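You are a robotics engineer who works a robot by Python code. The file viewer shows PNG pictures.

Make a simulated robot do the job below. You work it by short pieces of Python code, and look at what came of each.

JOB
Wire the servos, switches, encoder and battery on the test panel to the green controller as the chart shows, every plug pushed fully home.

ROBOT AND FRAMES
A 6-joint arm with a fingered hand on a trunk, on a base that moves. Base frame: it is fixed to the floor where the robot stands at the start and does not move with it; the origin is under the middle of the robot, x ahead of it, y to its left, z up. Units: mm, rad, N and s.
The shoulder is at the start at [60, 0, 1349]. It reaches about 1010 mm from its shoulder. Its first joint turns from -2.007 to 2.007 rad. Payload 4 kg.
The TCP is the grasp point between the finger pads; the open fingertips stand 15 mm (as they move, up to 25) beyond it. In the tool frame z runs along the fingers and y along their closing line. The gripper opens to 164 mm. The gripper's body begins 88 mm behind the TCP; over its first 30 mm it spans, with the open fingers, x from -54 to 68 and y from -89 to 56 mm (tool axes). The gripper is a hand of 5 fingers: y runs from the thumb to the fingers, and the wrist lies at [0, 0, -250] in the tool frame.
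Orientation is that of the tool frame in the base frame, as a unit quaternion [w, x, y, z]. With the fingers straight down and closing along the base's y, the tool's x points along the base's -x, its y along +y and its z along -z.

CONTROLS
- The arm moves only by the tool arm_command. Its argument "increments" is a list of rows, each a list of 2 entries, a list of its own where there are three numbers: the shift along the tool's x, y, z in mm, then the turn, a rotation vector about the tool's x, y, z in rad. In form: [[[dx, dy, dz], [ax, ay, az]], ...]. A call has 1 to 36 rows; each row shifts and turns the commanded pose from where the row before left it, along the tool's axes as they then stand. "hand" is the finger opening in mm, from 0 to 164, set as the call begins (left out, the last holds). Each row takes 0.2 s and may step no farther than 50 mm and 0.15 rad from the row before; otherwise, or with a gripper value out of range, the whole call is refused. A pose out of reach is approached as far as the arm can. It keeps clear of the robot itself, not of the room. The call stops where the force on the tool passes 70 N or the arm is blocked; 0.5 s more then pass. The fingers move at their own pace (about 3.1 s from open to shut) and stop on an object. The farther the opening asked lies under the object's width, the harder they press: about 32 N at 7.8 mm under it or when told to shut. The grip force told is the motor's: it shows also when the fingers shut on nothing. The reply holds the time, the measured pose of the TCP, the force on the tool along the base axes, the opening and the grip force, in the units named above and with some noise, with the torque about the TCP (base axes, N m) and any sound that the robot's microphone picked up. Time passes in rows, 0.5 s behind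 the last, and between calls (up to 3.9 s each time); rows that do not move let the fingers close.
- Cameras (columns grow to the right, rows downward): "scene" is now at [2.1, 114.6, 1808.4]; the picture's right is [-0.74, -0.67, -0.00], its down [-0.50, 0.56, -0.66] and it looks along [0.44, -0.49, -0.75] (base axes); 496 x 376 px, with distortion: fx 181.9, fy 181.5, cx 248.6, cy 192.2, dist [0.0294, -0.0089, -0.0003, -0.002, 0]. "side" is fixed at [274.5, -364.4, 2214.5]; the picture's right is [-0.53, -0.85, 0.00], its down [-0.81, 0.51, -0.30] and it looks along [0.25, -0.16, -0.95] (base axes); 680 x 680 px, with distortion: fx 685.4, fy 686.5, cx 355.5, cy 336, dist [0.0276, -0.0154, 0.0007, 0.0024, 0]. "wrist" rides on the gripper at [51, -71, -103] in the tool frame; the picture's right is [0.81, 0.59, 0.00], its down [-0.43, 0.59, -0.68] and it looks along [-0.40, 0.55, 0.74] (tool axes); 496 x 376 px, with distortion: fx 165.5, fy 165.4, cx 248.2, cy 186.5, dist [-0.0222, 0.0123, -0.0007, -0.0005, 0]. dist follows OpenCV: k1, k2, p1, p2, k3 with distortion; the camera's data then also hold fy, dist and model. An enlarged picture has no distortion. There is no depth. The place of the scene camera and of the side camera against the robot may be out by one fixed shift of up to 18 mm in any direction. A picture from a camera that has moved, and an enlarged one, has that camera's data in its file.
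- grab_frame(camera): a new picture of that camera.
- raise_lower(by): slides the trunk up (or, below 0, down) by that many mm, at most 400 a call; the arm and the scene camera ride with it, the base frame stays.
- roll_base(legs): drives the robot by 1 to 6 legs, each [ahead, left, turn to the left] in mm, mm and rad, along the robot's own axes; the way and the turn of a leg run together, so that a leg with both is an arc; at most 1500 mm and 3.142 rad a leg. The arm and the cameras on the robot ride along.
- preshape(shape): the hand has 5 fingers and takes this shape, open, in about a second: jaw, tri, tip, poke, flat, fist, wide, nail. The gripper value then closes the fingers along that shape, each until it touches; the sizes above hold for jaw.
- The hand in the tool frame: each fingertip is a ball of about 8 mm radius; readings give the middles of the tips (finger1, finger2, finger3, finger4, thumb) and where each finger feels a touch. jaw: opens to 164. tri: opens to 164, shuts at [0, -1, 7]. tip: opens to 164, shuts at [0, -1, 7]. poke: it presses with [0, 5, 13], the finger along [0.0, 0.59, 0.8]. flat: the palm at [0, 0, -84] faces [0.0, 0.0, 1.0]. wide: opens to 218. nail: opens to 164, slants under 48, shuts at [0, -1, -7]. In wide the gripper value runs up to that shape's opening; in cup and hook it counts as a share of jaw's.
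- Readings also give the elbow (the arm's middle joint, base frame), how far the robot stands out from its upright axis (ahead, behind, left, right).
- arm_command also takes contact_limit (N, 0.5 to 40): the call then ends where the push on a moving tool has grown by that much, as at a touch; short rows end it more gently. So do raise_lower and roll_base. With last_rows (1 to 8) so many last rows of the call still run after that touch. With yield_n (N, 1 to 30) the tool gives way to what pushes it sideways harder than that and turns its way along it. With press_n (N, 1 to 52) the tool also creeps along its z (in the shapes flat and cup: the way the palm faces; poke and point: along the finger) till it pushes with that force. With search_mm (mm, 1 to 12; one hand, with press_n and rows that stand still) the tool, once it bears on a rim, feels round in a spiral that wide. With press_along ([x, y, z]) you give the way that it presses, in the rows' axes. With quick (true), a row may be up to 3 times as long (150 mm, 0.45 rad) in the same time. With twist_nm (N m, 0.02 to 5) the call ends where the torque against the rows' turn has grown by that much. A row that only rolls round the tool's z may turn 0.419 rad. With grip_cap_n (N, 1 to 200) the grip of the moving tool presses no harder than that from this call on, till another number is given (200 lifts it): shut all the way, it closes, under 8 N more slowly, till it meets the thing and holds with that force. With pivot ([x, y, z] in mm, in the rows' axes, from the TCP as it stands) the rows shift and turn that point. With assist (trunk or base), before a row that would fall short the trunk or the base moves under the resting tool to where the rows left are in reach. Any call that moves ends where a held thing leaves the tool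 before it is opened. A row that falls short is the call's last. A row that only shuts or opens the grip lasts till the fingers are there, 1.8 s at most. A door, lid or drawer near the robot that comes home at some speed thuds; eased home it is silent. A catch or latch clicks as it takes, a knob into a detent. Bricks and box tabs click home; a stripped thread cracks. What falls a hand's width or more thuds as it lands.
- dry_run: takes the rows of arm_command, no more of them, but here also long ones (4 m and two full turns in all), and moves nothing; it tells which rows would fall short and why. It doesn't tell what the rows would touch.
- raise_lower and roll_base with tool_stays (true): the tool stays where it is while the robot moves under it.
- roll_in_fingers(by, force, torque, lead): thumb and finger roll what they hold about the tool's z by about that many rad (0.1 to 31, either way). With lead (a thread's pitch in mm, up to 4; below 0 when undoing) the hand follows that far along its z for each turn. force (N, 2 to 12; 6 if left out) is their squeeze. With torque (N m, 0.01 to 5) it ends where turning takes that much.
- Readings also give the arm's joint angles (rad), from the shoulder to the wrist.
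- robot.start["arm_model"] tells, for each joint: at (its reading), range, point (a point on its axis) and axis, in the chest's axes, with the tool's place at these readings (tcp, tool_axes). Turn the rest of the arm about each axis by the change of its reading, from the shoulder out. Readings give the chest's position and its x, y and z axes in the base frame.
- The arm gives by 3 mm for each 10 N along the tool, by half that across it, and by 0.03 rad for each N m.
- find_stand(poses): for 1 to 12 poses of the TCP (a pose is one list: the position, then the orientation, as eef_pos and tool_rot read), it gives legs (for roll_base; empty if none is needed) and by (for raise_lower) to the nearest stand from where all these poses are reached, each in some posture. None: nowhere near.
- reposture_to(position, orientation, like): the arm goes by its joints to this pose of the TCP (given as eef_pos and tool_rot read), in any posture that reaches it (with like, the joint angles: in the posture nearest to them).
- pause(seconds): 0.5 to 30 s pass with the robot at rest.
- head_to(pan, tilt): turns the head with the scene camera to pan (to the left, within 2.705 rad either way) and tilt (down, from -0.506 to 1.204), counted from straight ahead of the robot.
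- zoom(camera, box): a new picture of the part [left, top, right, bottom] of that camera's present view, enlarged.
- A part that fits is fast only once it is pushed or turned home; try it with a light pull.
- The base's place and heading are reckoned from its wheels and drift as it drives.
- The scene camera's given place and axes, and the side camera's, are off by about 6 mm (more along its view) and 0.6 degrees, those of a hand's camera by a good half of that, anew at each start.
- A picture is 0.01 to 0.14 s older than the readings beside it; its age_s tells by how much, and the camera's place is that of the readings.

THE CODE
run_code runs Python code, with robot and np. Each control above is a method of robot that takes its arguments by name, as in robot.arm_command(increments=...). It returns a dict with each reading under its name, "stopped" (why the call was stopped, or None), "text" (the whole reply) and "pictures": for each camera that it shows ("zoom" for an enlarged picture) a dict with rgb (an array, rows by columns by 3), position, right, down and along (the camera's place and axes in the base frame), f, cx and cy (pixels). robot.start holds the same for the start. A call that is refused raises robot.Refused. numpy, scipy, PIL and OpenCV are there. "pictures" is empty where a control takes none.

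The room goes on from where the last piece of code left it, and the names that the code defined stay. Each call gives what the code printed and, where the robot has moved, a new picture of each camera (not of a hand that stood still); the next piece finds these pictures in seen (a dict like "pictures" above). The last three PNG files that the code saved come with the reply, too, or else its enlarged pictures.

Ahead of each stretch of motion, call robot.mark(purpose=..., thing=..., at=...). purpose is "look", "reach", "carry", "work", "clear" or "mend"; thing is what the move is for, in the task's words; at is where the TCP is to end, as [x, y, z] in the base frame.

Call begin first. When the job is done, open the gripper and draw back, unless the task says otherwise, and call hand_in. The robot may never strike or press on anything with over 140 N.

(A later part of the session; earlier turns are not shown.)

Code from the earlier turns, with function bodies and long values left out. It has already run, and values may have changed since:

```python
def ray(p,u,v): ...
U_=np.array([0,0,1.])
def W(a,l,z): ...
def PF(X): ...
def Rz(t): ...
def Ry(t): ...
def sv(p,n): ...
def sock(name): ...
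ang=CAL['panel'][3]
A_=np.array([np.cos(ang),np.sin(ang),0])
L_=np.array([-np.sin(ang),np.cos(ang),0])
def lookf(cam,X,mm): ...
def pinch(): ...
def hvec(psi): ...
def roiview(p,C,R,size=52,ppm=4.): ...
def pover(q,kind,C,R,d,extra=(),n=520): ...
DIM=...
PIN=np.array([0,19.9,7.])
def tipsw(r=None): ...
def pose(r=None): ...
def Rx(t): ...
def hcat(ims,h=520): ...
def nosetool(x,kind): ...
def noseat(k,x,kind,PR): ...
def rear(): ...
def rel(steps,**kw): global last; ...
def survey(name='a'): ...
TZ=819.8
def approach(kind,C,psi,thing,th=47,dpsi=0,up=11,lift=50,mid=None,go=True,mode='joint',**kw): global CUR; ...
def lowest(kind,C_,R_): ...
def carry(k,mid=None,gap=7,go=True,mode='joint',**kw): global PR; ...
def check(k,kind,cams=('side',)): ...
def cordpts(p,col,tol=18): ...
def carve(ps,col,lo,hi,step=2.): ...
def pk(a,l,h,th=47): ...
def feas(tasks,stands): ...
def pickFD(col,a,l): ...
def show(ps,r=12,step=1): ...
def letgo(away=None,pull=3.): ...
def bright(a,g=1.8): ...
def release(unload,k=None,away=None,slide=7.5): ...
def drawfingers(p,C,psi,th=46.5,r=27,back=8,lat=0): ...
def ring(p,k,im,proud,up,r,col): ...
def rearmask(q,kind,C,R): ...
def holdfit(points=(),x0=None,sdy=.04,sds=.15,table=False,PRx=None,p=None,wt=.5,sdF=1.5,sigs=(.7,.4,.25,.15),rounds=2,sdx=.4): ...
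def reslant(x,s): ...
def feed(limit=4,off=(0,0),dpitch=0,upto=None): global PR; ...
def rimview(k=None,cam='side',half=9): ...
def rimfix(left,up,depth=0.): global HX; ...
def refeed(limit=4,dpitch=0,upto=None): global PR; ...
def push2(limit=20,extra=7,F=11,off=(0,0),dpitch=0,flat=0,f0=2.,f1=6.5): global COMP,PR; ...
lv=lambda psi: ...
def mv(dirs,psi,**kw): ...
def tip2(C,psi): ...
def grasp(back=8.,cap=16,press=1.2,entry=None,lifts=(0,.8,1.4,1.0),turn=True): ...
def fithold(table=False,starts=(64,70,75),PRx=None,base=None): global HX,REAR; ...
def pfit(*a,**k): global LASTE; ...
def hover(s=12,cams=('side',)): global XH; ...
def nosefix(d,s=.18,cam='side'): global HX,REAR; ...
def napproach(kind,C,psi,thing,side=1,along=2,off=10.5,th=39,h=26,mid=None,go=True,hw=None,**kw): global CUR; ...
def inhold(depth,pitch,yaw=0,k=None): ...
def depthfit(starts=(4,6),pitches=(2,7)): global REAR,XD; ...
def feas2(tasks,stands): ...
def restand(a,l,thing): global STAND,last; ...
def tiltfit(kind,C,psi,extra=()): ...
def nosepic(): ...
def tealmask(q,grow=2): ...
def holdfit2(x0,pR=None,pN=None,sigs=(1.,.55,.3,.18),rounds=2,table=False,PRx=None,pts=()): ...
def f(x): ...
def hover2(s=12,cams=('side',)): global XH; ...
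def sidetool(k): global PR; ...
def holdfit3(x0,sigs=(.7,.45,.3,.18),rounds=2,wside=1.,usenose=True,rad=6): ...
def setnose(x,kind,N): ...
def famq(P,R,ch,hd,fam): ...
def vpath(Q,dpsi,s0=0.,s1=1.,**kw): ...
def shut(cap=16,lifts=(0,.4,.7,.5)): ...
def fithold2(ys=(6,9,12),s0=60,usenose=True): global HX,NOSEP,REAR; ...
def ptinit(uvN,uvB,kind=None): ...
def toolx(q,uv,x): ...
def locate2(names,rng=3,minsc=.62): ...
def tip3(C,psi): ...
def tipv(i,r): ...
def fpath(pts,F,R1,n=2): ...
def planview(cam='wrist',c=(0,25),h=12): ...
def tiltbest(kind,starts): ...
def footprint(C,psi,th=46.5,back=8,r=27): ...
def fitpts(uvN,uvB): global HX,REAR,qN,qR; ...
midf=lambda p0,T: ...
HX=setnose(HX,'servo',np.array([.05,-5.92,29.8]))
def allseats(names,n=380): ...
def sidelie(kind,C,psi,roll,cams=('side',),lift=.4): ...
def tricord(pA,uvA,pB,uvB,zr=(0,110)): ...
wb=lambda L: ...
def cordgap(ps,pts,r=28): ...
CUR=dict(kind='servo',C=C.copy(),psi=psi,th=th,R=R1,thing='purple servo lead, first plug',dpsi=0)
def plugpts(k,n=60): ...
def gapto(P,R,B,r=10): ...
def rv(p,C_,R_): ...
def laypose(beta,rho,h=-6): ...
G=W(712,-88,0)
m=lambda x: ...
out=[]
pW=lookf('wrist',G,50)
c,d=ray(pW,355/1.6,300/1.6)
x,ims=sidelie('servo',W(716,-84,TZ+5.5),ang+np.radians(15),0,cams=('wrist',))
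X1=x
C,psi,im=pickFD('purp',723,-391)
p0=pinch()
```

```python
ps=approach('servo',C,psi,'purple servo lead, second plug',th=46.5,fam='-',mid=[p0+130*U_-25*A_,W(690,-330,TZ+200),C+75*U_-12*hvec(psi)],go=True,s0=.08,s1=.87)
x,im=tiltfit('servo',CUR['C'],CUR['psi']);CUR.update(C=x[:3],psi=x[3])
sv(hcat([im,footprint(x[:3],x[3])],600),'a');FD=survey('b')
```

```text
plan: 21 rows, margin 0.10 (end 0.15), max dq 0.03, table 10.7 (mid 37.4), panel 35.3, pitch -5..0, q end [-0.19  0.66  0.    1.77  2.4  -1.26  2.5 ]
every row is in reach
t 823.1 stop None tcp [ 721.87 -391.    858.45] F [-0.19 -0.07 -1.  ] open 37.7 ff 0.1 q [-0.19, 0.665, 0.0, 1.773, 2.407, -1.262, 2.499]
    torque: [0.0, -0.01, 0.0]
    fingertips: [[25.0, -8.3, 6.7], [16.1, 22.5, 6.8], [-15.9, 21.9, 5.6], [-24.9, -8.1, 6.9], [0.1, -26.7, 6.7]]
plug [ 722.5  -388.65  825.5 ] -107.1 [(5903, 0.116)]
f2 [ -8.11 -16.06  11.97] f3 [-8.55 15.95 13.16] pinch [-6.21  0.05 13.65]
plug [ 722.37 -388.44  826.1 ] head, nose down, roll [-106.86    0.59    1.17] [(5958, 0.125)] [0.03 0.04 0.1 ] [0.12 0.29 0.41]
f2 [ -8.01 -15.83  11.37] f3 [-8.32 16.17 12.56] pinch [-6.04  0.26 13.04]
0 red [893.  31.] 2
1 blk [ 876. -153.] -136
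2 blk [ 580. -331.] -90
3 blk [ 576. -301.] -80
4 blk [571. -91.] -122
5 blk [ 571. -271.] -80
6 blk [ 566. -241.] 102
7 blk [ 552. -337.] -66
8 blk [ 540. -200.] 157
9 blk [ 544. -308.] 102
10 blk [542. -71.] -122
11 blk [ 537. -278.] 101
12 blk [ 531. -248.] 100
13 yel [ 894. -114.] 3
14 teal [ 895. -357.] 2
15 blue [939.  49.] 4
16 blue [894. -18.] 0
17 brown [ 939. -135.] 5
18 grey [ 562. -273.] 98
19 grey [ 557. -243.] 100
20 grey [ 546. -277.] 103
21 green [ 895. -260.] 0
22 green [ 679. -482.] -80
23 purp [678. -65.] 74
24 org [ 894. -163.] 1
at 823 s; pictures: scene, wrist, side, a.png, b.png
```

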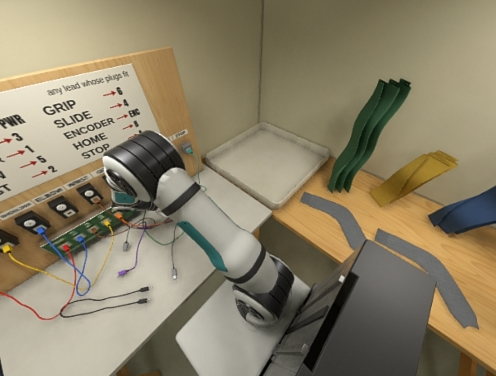

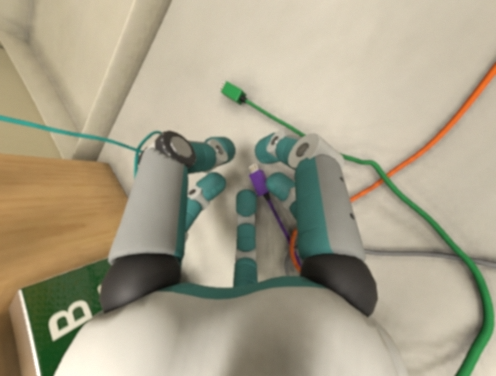

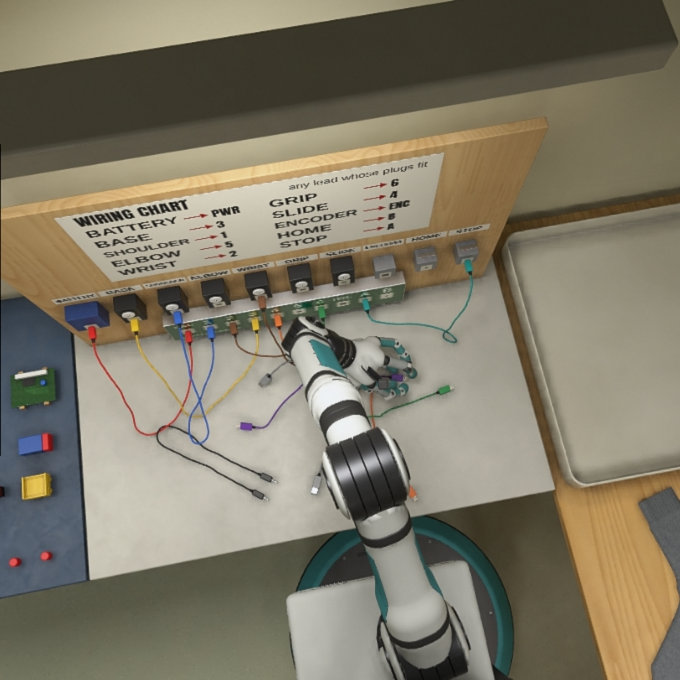

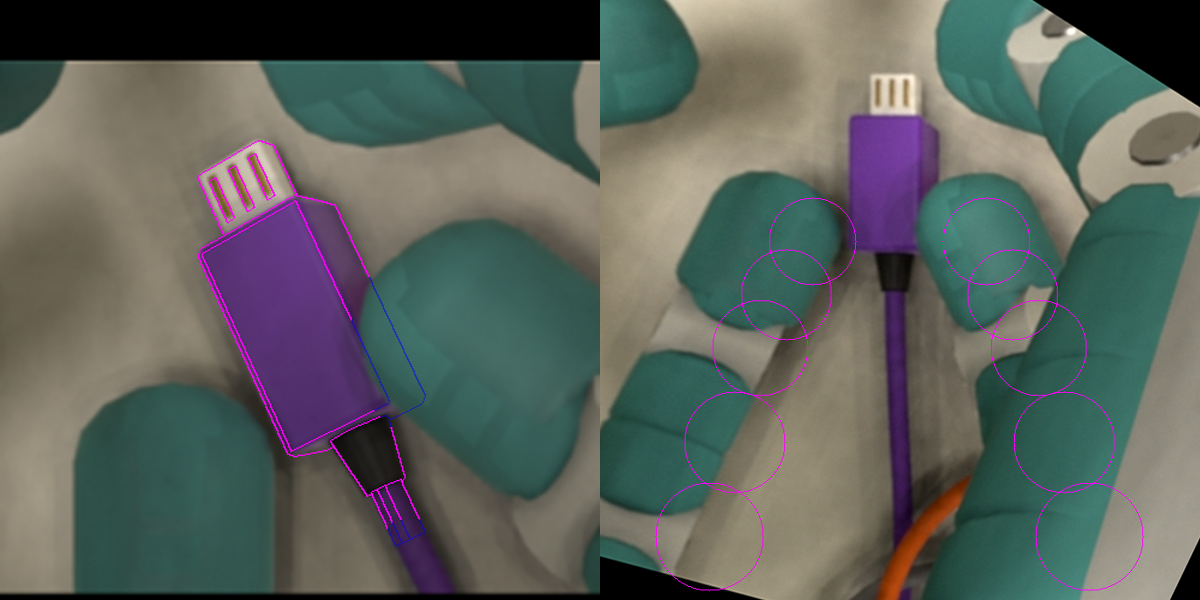

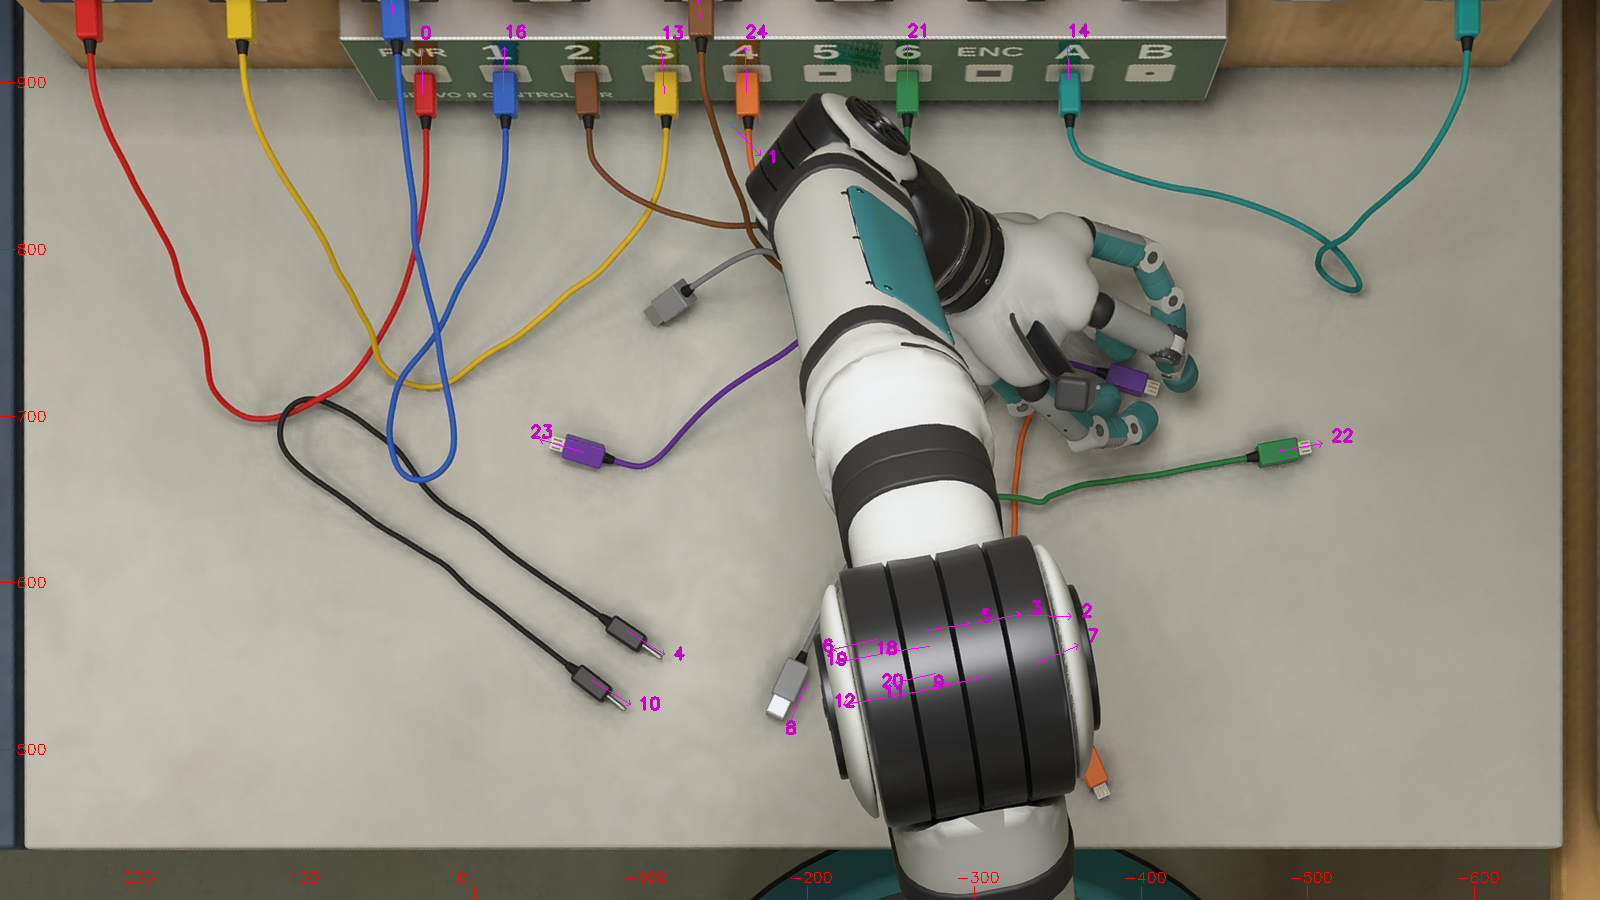

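```python
grasp(back=7.8,cap=16,press=.7,lifts=(0,.4,.7,.5))
sv(hcat([rear(),nosepic()],600),'a')
```

```text
t 824.1 stop None tcp [ 721.08 -390.52  849.34] F [-0.79  0.66  0.4 ] open 37.7 ff 0.0 q [-0.192, 0.682, 0.0, 1.772, 2.403, -1.25, 2.512]
    torque: [0.02, -0.02, 0.02]
    fingertips: [[25.0, -8.3, 6.7], [15.7, 22.2, 5.8], [-15.9, 21.9, 5.6], [-24.9, -8.1, 6.9], [0.1, -26.7, 6.7]]
    touch: [-, [15.2, 30.2, 12.0], -, -, -]
t 829.9 stop None tcp [ 721.76 -390.43  850.56] F [0.37 0.14 0.3 ] open 24.4 ff 16.3 q [-0.194, 0.681, 0.0, 1.77, 2.405, -1.251, 2.51]
    torque: [0.0, 0.0, -0.02]
    fingertips: [[6.0, -2.0, -0.3], [11.8, 8.5, 2.9], [-10.6, 8.4, 2.6], [-7.7, -2.8, 1.3], [0.6, -10.9, 2.3]]
    touch: [-, [8.2, 6.7, 2.1], [-7.9, 7.5, 1.9], -, -]
pinch height 11.471555971651355
at 832 s; pictures: scene, wrist, side, a.png
```

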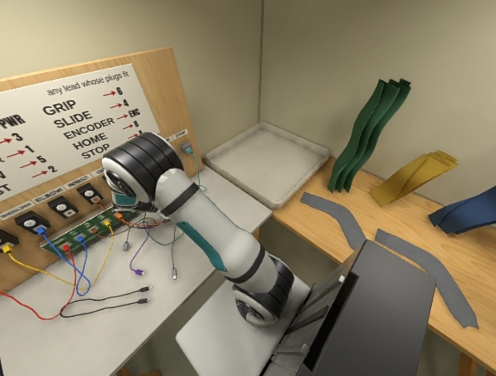

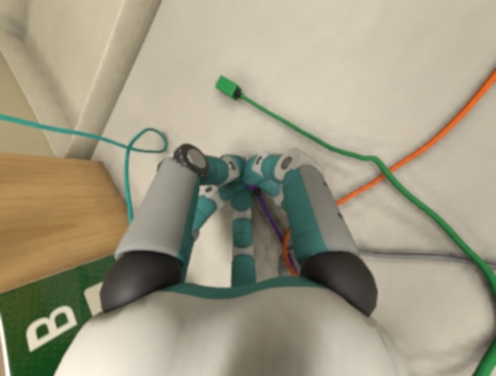

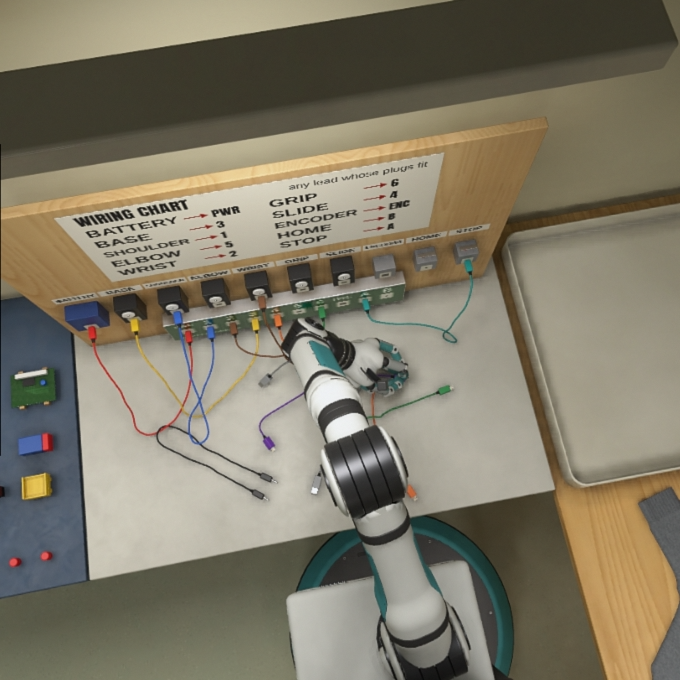

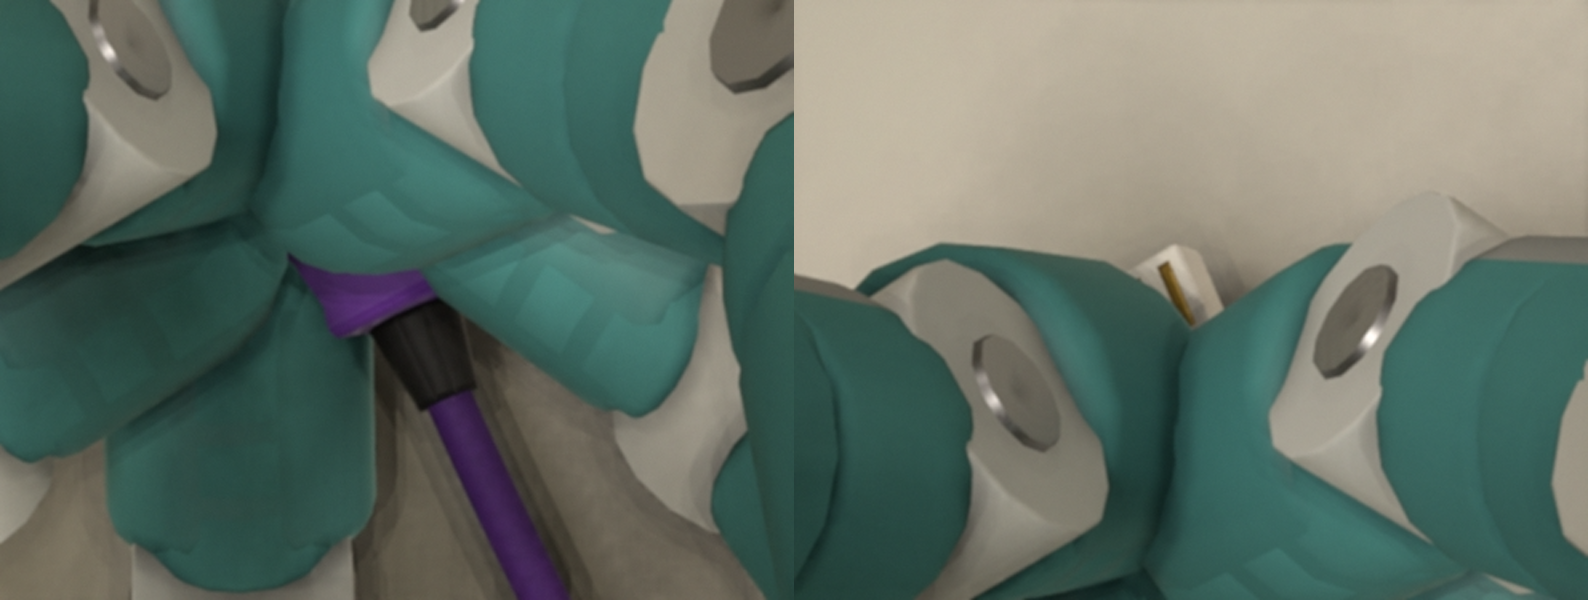

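```python
fitpts([381,243.5],[449,398])
print(HX,nosetool(HX,'servo'))
ps=carry('5',mid=lambda p0,T:[p0+110*U_-10*A_,W(700,-300,TZ+175),T-120*A_+45*U_],gap=9,go=False,fam='-',s0=.08,s1=.8)
print(np.array([PF(P+R@PIN)-[0,0,TZ] for P,R in ps]).round(0).tolist())
```

```text
init [ 0.55  7.35 12.75] [ 0.12 44.61 -1.83] [-0.13  0.77 -0.27 -0.59  0.71  0.07 -0.8 ]
hold [ 1.07  6.61 11.62] roll,slant,yaw [ 0.44 43.52 -2.35] nose [ 1.9  -7.88 25.38] priors [ 1.01 -0.56  0.13] [(3215, 0.117), (1112, 0.108)] low 11.84 sd [0.05 0.07 0.1 ] [1.13 0.32 0.14]
[ 1.07  6.61 11.62  0.    0.76 -0.04] [ 1.9  -7.88 25.38]
plan: 22 rows, margin 0.12 (end 0.45), max dq 0.02, table 5.8 (mid 46.1), panel 2.6, pitch -6..-2, q end [-0.23  0.35  0.    2.11  1.08 -0.15  2.2 ]
every row is in reach
[[724.0, -382.0, 18.0], [722.0, -380.0, 37.0], [720.0, -376.0, 57.0], [718.0, -370.0, 74.0], [716.0, -364.0, 86.0], [715.0, -357.0, 97.0], [714.0, -349.0, 105.0], [714.0, -341.0, 112.0], [714.0, -333.0, 118.0], [715.0, -324.0, 123.0], [716.0, -314.0, 127.0], [717.0, -304.0, 129.0], [720.0, -294.0, 130.0], [723.0, -283.0, 130.0], [729.0, -271.0, 128.0], [736.0, -259.0, 124.0], [746.0, -247.0, 117.0], [761.0, -234.0, 108.0], [788.0, -220.0, 92.0], [815.0, -214.0, 79.0], [832.0, -213.0, 72.0], [839.0, -213.0, 70.0]]
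at 836 s; pictures: scene, wrist, side, a.png
```

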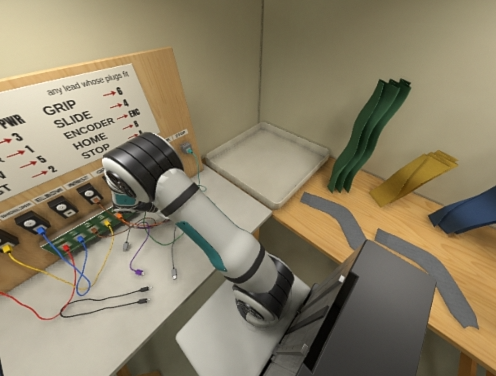

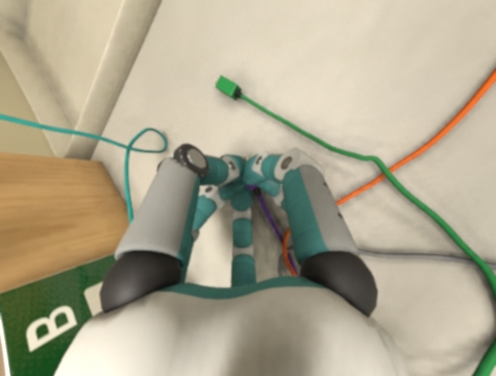

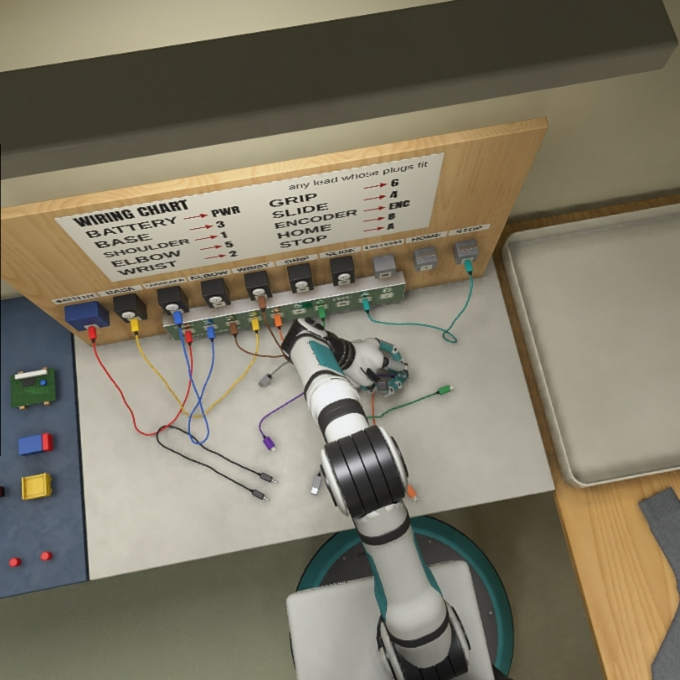

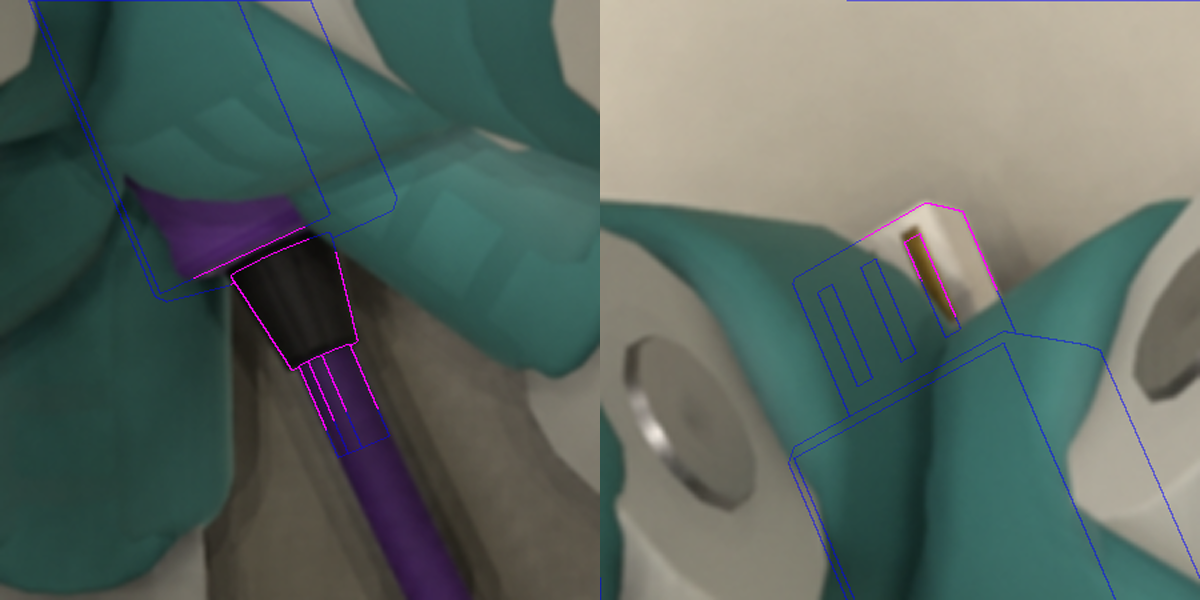

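```python
HXk=HX.copy();HX=setnose(reslant(HXk,47.5),'servo',nosetool(HXk,'servo'))
ps=carry('5',mid=lambda p0,T:[p0+110*U_-10*A_,W(705,-310,TZ+185),T-105*A_-12*L_+60*U_],gap=10,go=True,fam='-',s0=.08,s1=.8)
HX=HXk
sv(hcat([rear(),nosepic()],600),'a');FD=survey('b')
```

```text
plan: 22 rows, margin 0.06 (end 0.37), max dq 0.03, table 5.8 (mid 46.4), panel 6.5, pitch -4..4, q end [-0.23  0.35  0.    2.16  0.65 -0.23  2.63]
every row is in reach
t 843.6 stop None tcp [ 846.51 -213.3   906.16] F [ 0.39 -0.17 -0.2 ] open 24.4 ff 15.4 q [-0.236, 0.353, 0.0, 2.154, 0.663, -0.236, 2.625]
    torque: [-0.03, -0.01, 0.01]
    fingertips: [[7.2, -1.3, -0.8], [13.2, 7.6, 3.0], [-10.4, 7.7, 2.9], [-7.8, -2.3, 0.1], [0.6, -10.9, 2.3]]
    touch: [-, [8.3, 6.2, 1.9], [-6.6, 6.6, 2.3], -, -]
located by ['ENC'] shift [-0.06  0.05 -0.04] turn mrad [ 0.02  0.   -0.01] sd [0.37 0.4  0.89] chi 0.01
nose in, left, up [-10.39  -0.58  -0.46] yaw, pitch [-0.06  0.08]
0 red [893.  31.] 2
1 blk [940.  31.] 140
2 blk [ 875. -129.] 122
3 blk [571. -91.] -122
4 blk [542. -71.] -123
5 blk [ 449. -351.] -86
6 blk [ 443. -319.] 102
7 blk [ 435. -287.] -77
8 blk [ 428. -255.] 106
9 blk [ 422. -358.] -67
10 yel [ 894. -114.] 1
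11 teal [ 894. -357.] 2
12 blue [939.  49.] 4
13 blue [894. -17.] 1
14 brown [ 939. -135.] 5
15 grey [ 434. -353.] -77
16 grey [ 416. -259.] 94
17 green [ 678. -471.] -77
18 purp [ 637. -106.] -152
19 org [ 894. -163.] 3
20 org [ 491. -370.] -148
at 858 s; pictures: scene, wrist, side, a.png, b.png
```

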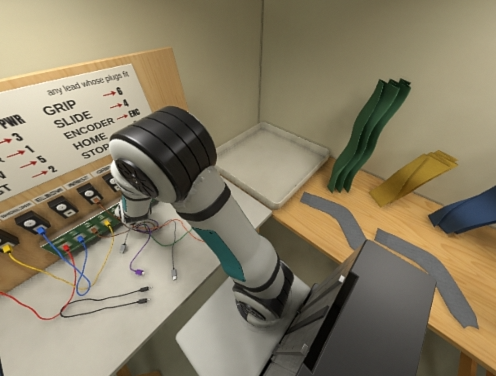

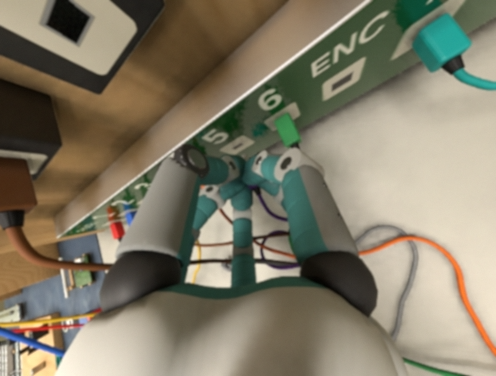

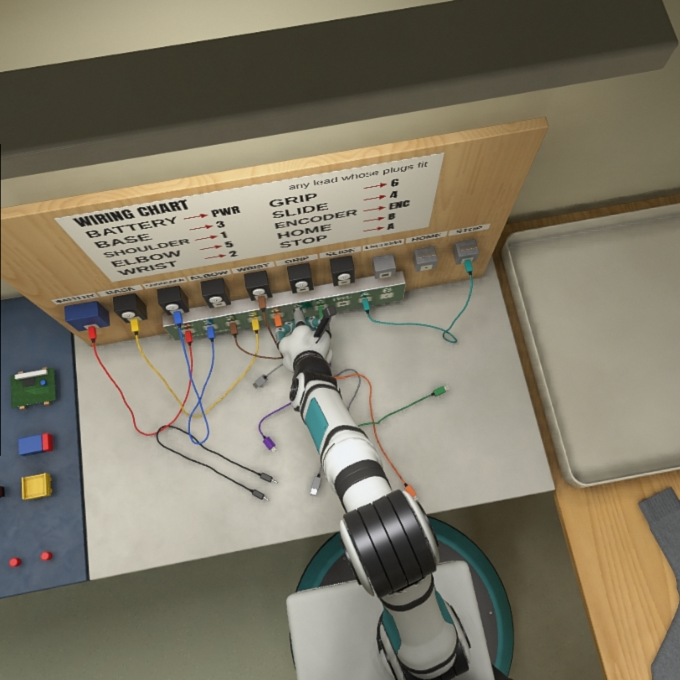

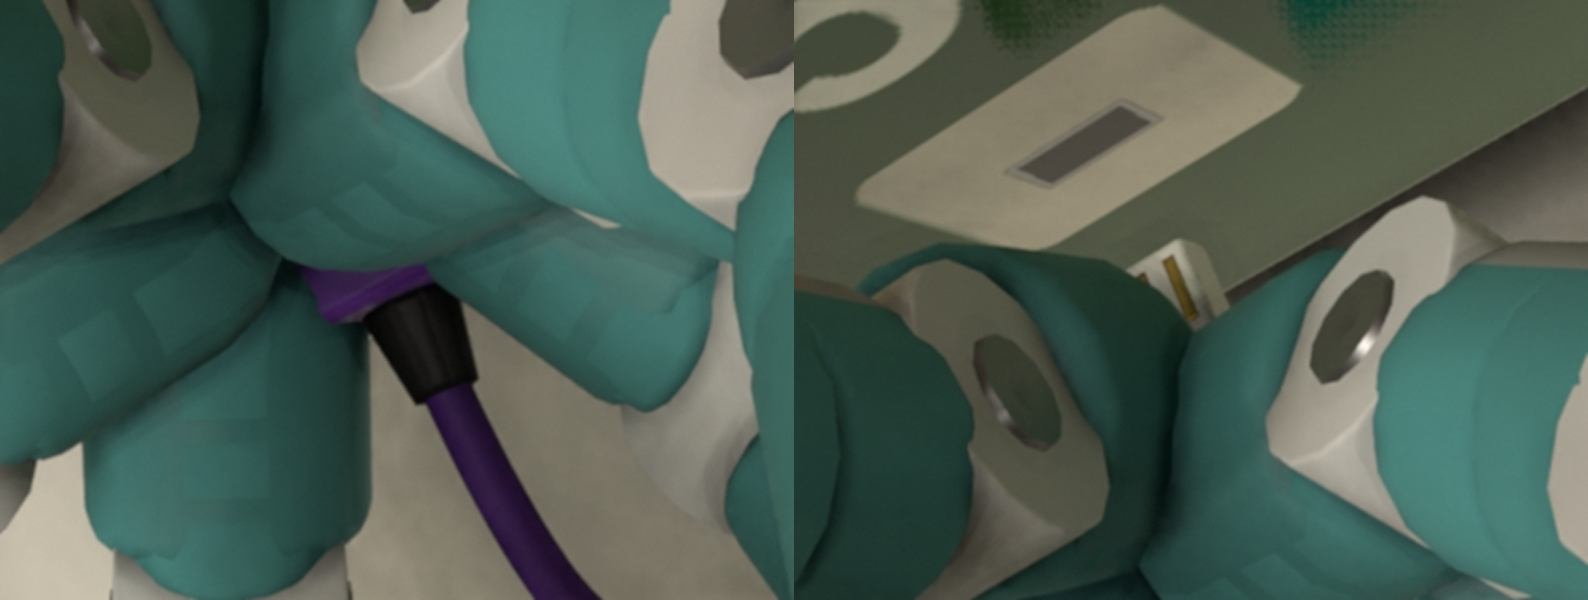

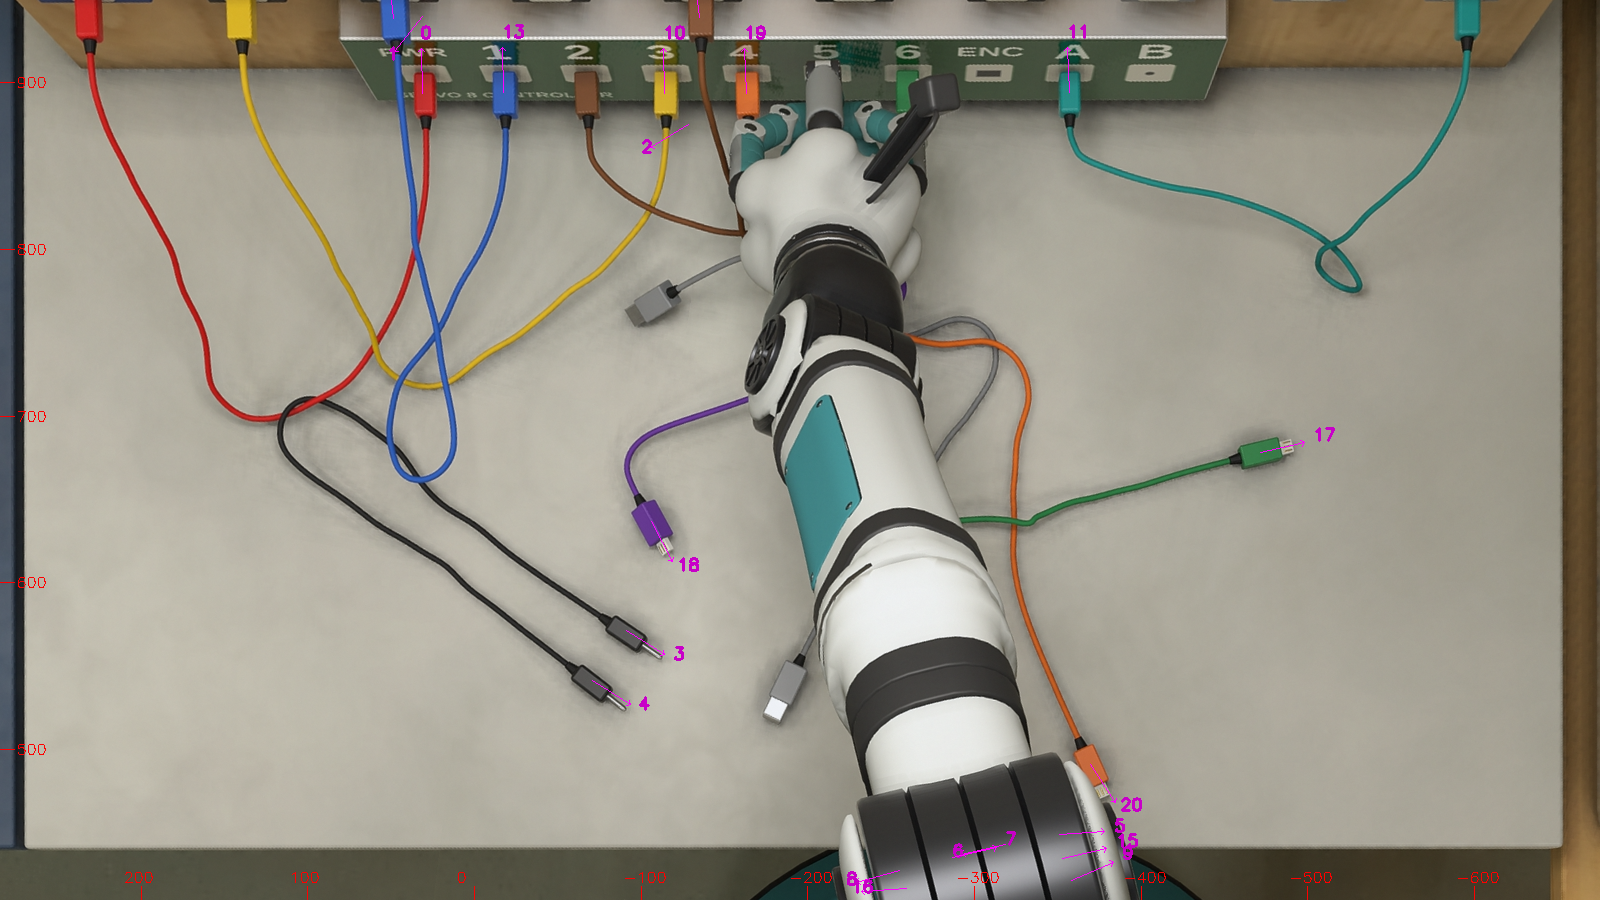

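```python
PR=locate2(['5','ENC','B','GRIP'])
fitpts([383,238.5],[447,392])
noseat('5',HX,'servo',PR)
q=roiview(lookf('side',W(637,-106,TZ+6),10),W(637,-106,TZ+6),np.eye(3),size=30,ppm=8)
sv(hcat([bright(q['rgb'],1.1),bright(lookf('side',sock('5')-10*A_,15)['rgb'],1.2)],600),'b')
```

```text
located by [('5', 0.92), ('ENC', 0.96)] shift [-0.4   0.2   0.51] turn mrad [-0.38  0.09  0.72] sd [0.17 0.12 0.28] res [-0.2  0.2 -0.1  0.2 -0.2  0.1]
init [ 0.61  7.49 13.43] [ 0.14 44.16 -2.01] [-0.14  0.89 -0.31 -0.65  0.82  0.08 -0.88]
hold [ 1.69  6.15 11.65] roll,slant,yaw [-0.19 47.79 -1.09] nose [ 2.07 -7.29 26.46] priors [ 2.07  1.88 -0.81] [(2846, 0.14), (1329, 0.131)] low 68.4 sd [0.05 0.07 0.12] [1.08 0.32 0.13]
nose in, left, up [-10.33  -0.57  -1.07] yaw, pitch [ 1.25 -0.2 ]
at 864 s; pictures: c.png, a.png, b.png
```

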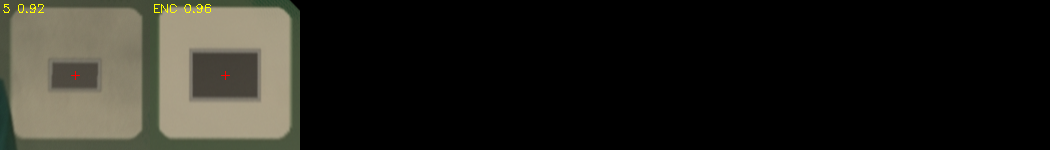

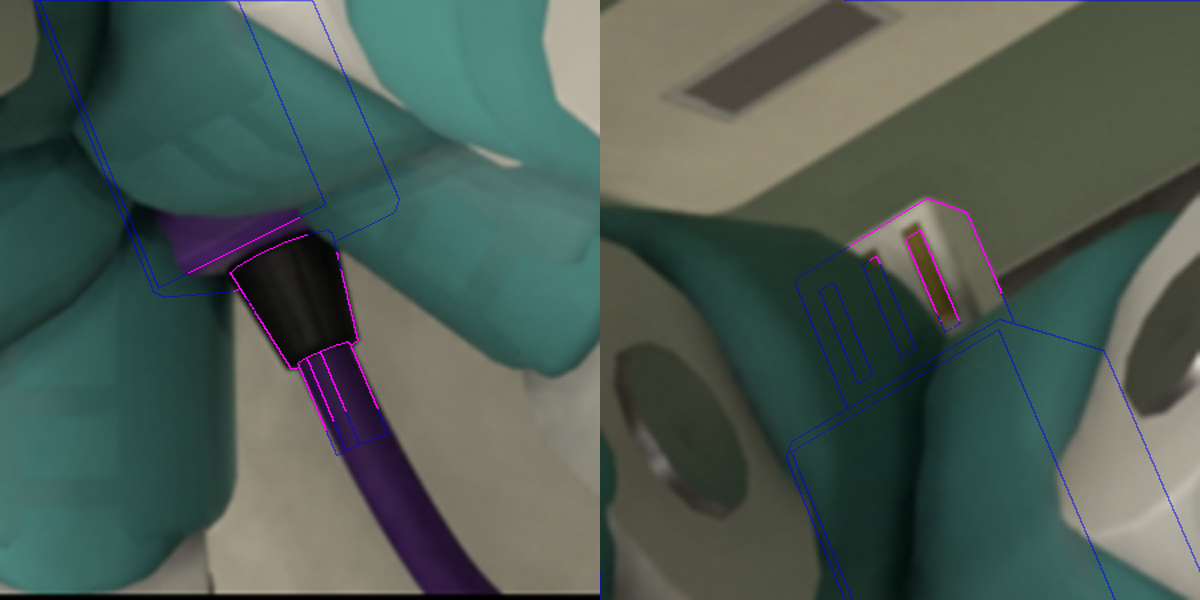

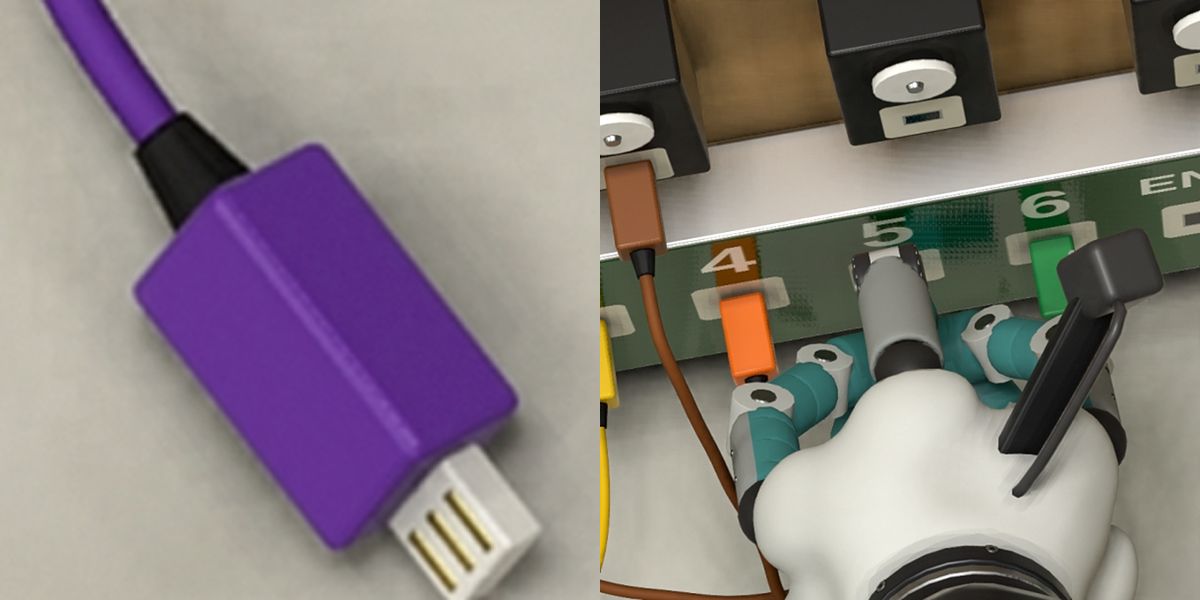

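```python
HX=setnose(HX,'servo',np.array([1.98,-7.17,26.7]))
d=feed(limit=4,dpitch=np.radians(3.5),upto=4.5)
sv(hcat([rear(),nosepic()],600),'a')
```

```text
nose in, left, up [-10.23  -0.48  -1.32] yaw, pitch [ 1.25 -0.2 ]
t 867.2 stop stopped in row 10: the force on the tool changed by as much as was asked; the commanded pose now lies on the row's line, as far along as the tool got tcp [ 857.57 -212.32  907.21] F [-0.39  0.17  0.6 ] open 19.9 ff 15.8 q [-0.246, 0.384, 0.0, 2.15, 0.583, -0.328, 2.733]
    torque: [0.01, 0.03, 0.02]
    fingertips: [[7.5, -2.1, -0.2], [13.4, 7.9, 3.7], [-10.9, 7.8, 3.5], [-7.1, -1.6, 1.4], [-0.1, -9.9, 2.8]]
    touch: [-, [9.6, 6.2, 2.9], [-6.8, 6.3, 3.1], -, -]
    stopped in row 10: the force on the tool changed by as much as was asked; the commanded pose now lies on the row's line, as far along as the tool got
located by ['ENC'] shift [-0.16  0.13 -0.11] turn mrad [ 0.05 -0.   -0.04] sd [0.36 0.41 0.89] chi 0.02
nose in, left, up [ 1.82 -0.19  0.73] yaw, pitch [-0.25  3.53]
at 870 s; pictures: scene, wrist, side, a.png
```

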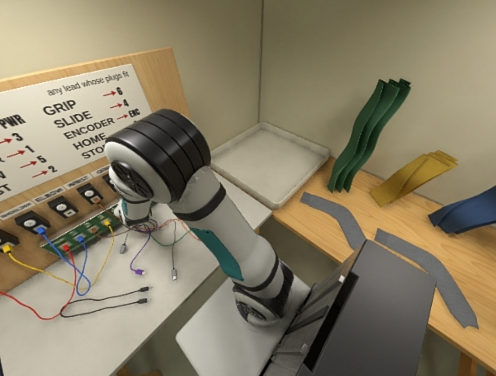

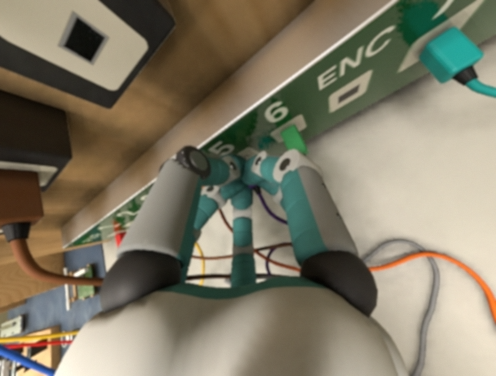

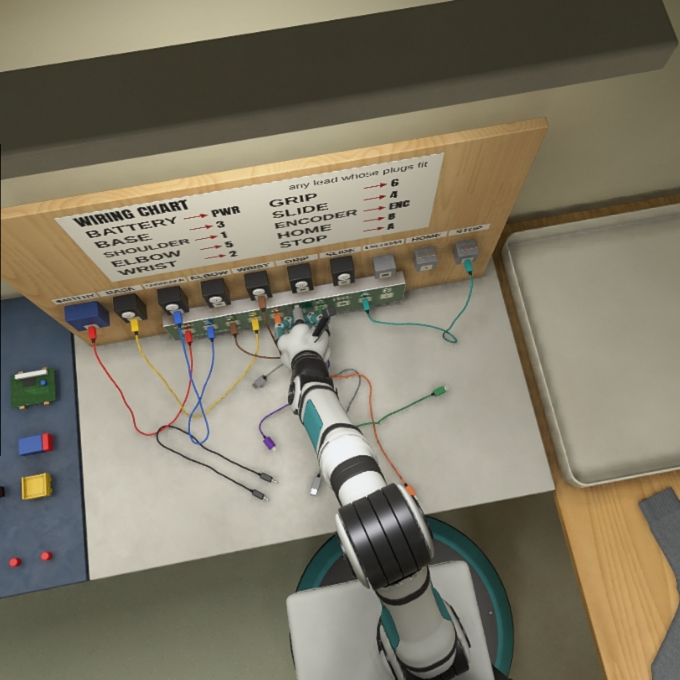

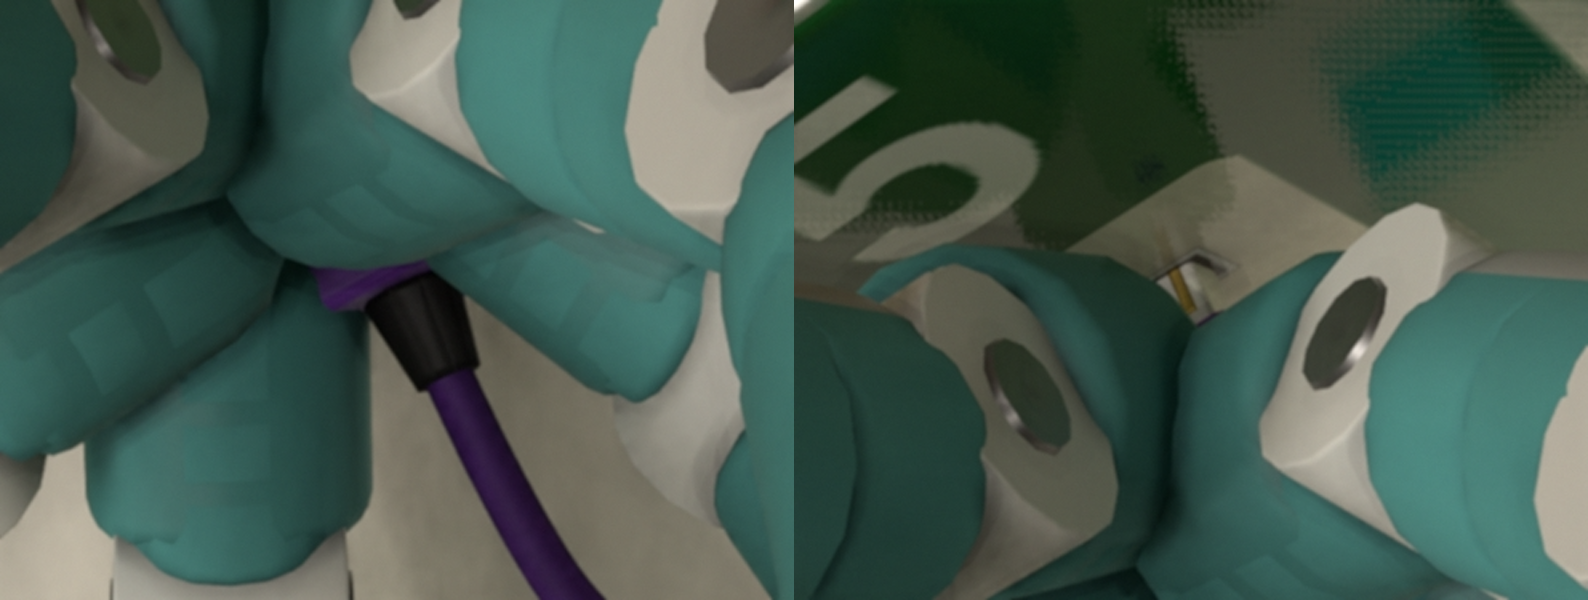

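```python
d=push2(extra=7,dpitch=np.radians(3.5),flat=np.radians(7),f0=0,f1=5)
sv(hcat([rear(),nosepic()],600),'a')
```

```text
nose in, left, up [ 1.82 -0.19  0.73] yaw, pitch [-0.25  3.53]
t 874.4 stop None tcp [ 864.48 -211.98  906.76] F [-13.18   0.29   4.1 ] open 19.5 ff 16.0 q [-0.25, 0.426, 0.0, 2.176, 0.415, -0.496, 2.885]
    torque: [0.03, 0.12, 0.0]
    fingertips: [[6.2, -1.6, -0.1], [13.4, 7.9, 3.7], [-10.9, 7.8, 3.5], [-7.1, -1.6, 1.4], [-0.1, -9.9, 2.8]]
    touch: [-, [9.4, 5.7, 2.9], [-7.4, 5.8, 3.2], -, -]
    heard: snap
located by ['ENC'] shift [-0.5  -0.17 -0.19] turn mrad [ 0.07  0.01 -0.18] sd [0.4  0.44 0.89] chi 0.03
nose in, left, up [9.51 0.04 3.21] yaw, pitch [ 0.44 10.16]
at 877 s; pictures: scene, wrist, side, a.png
```

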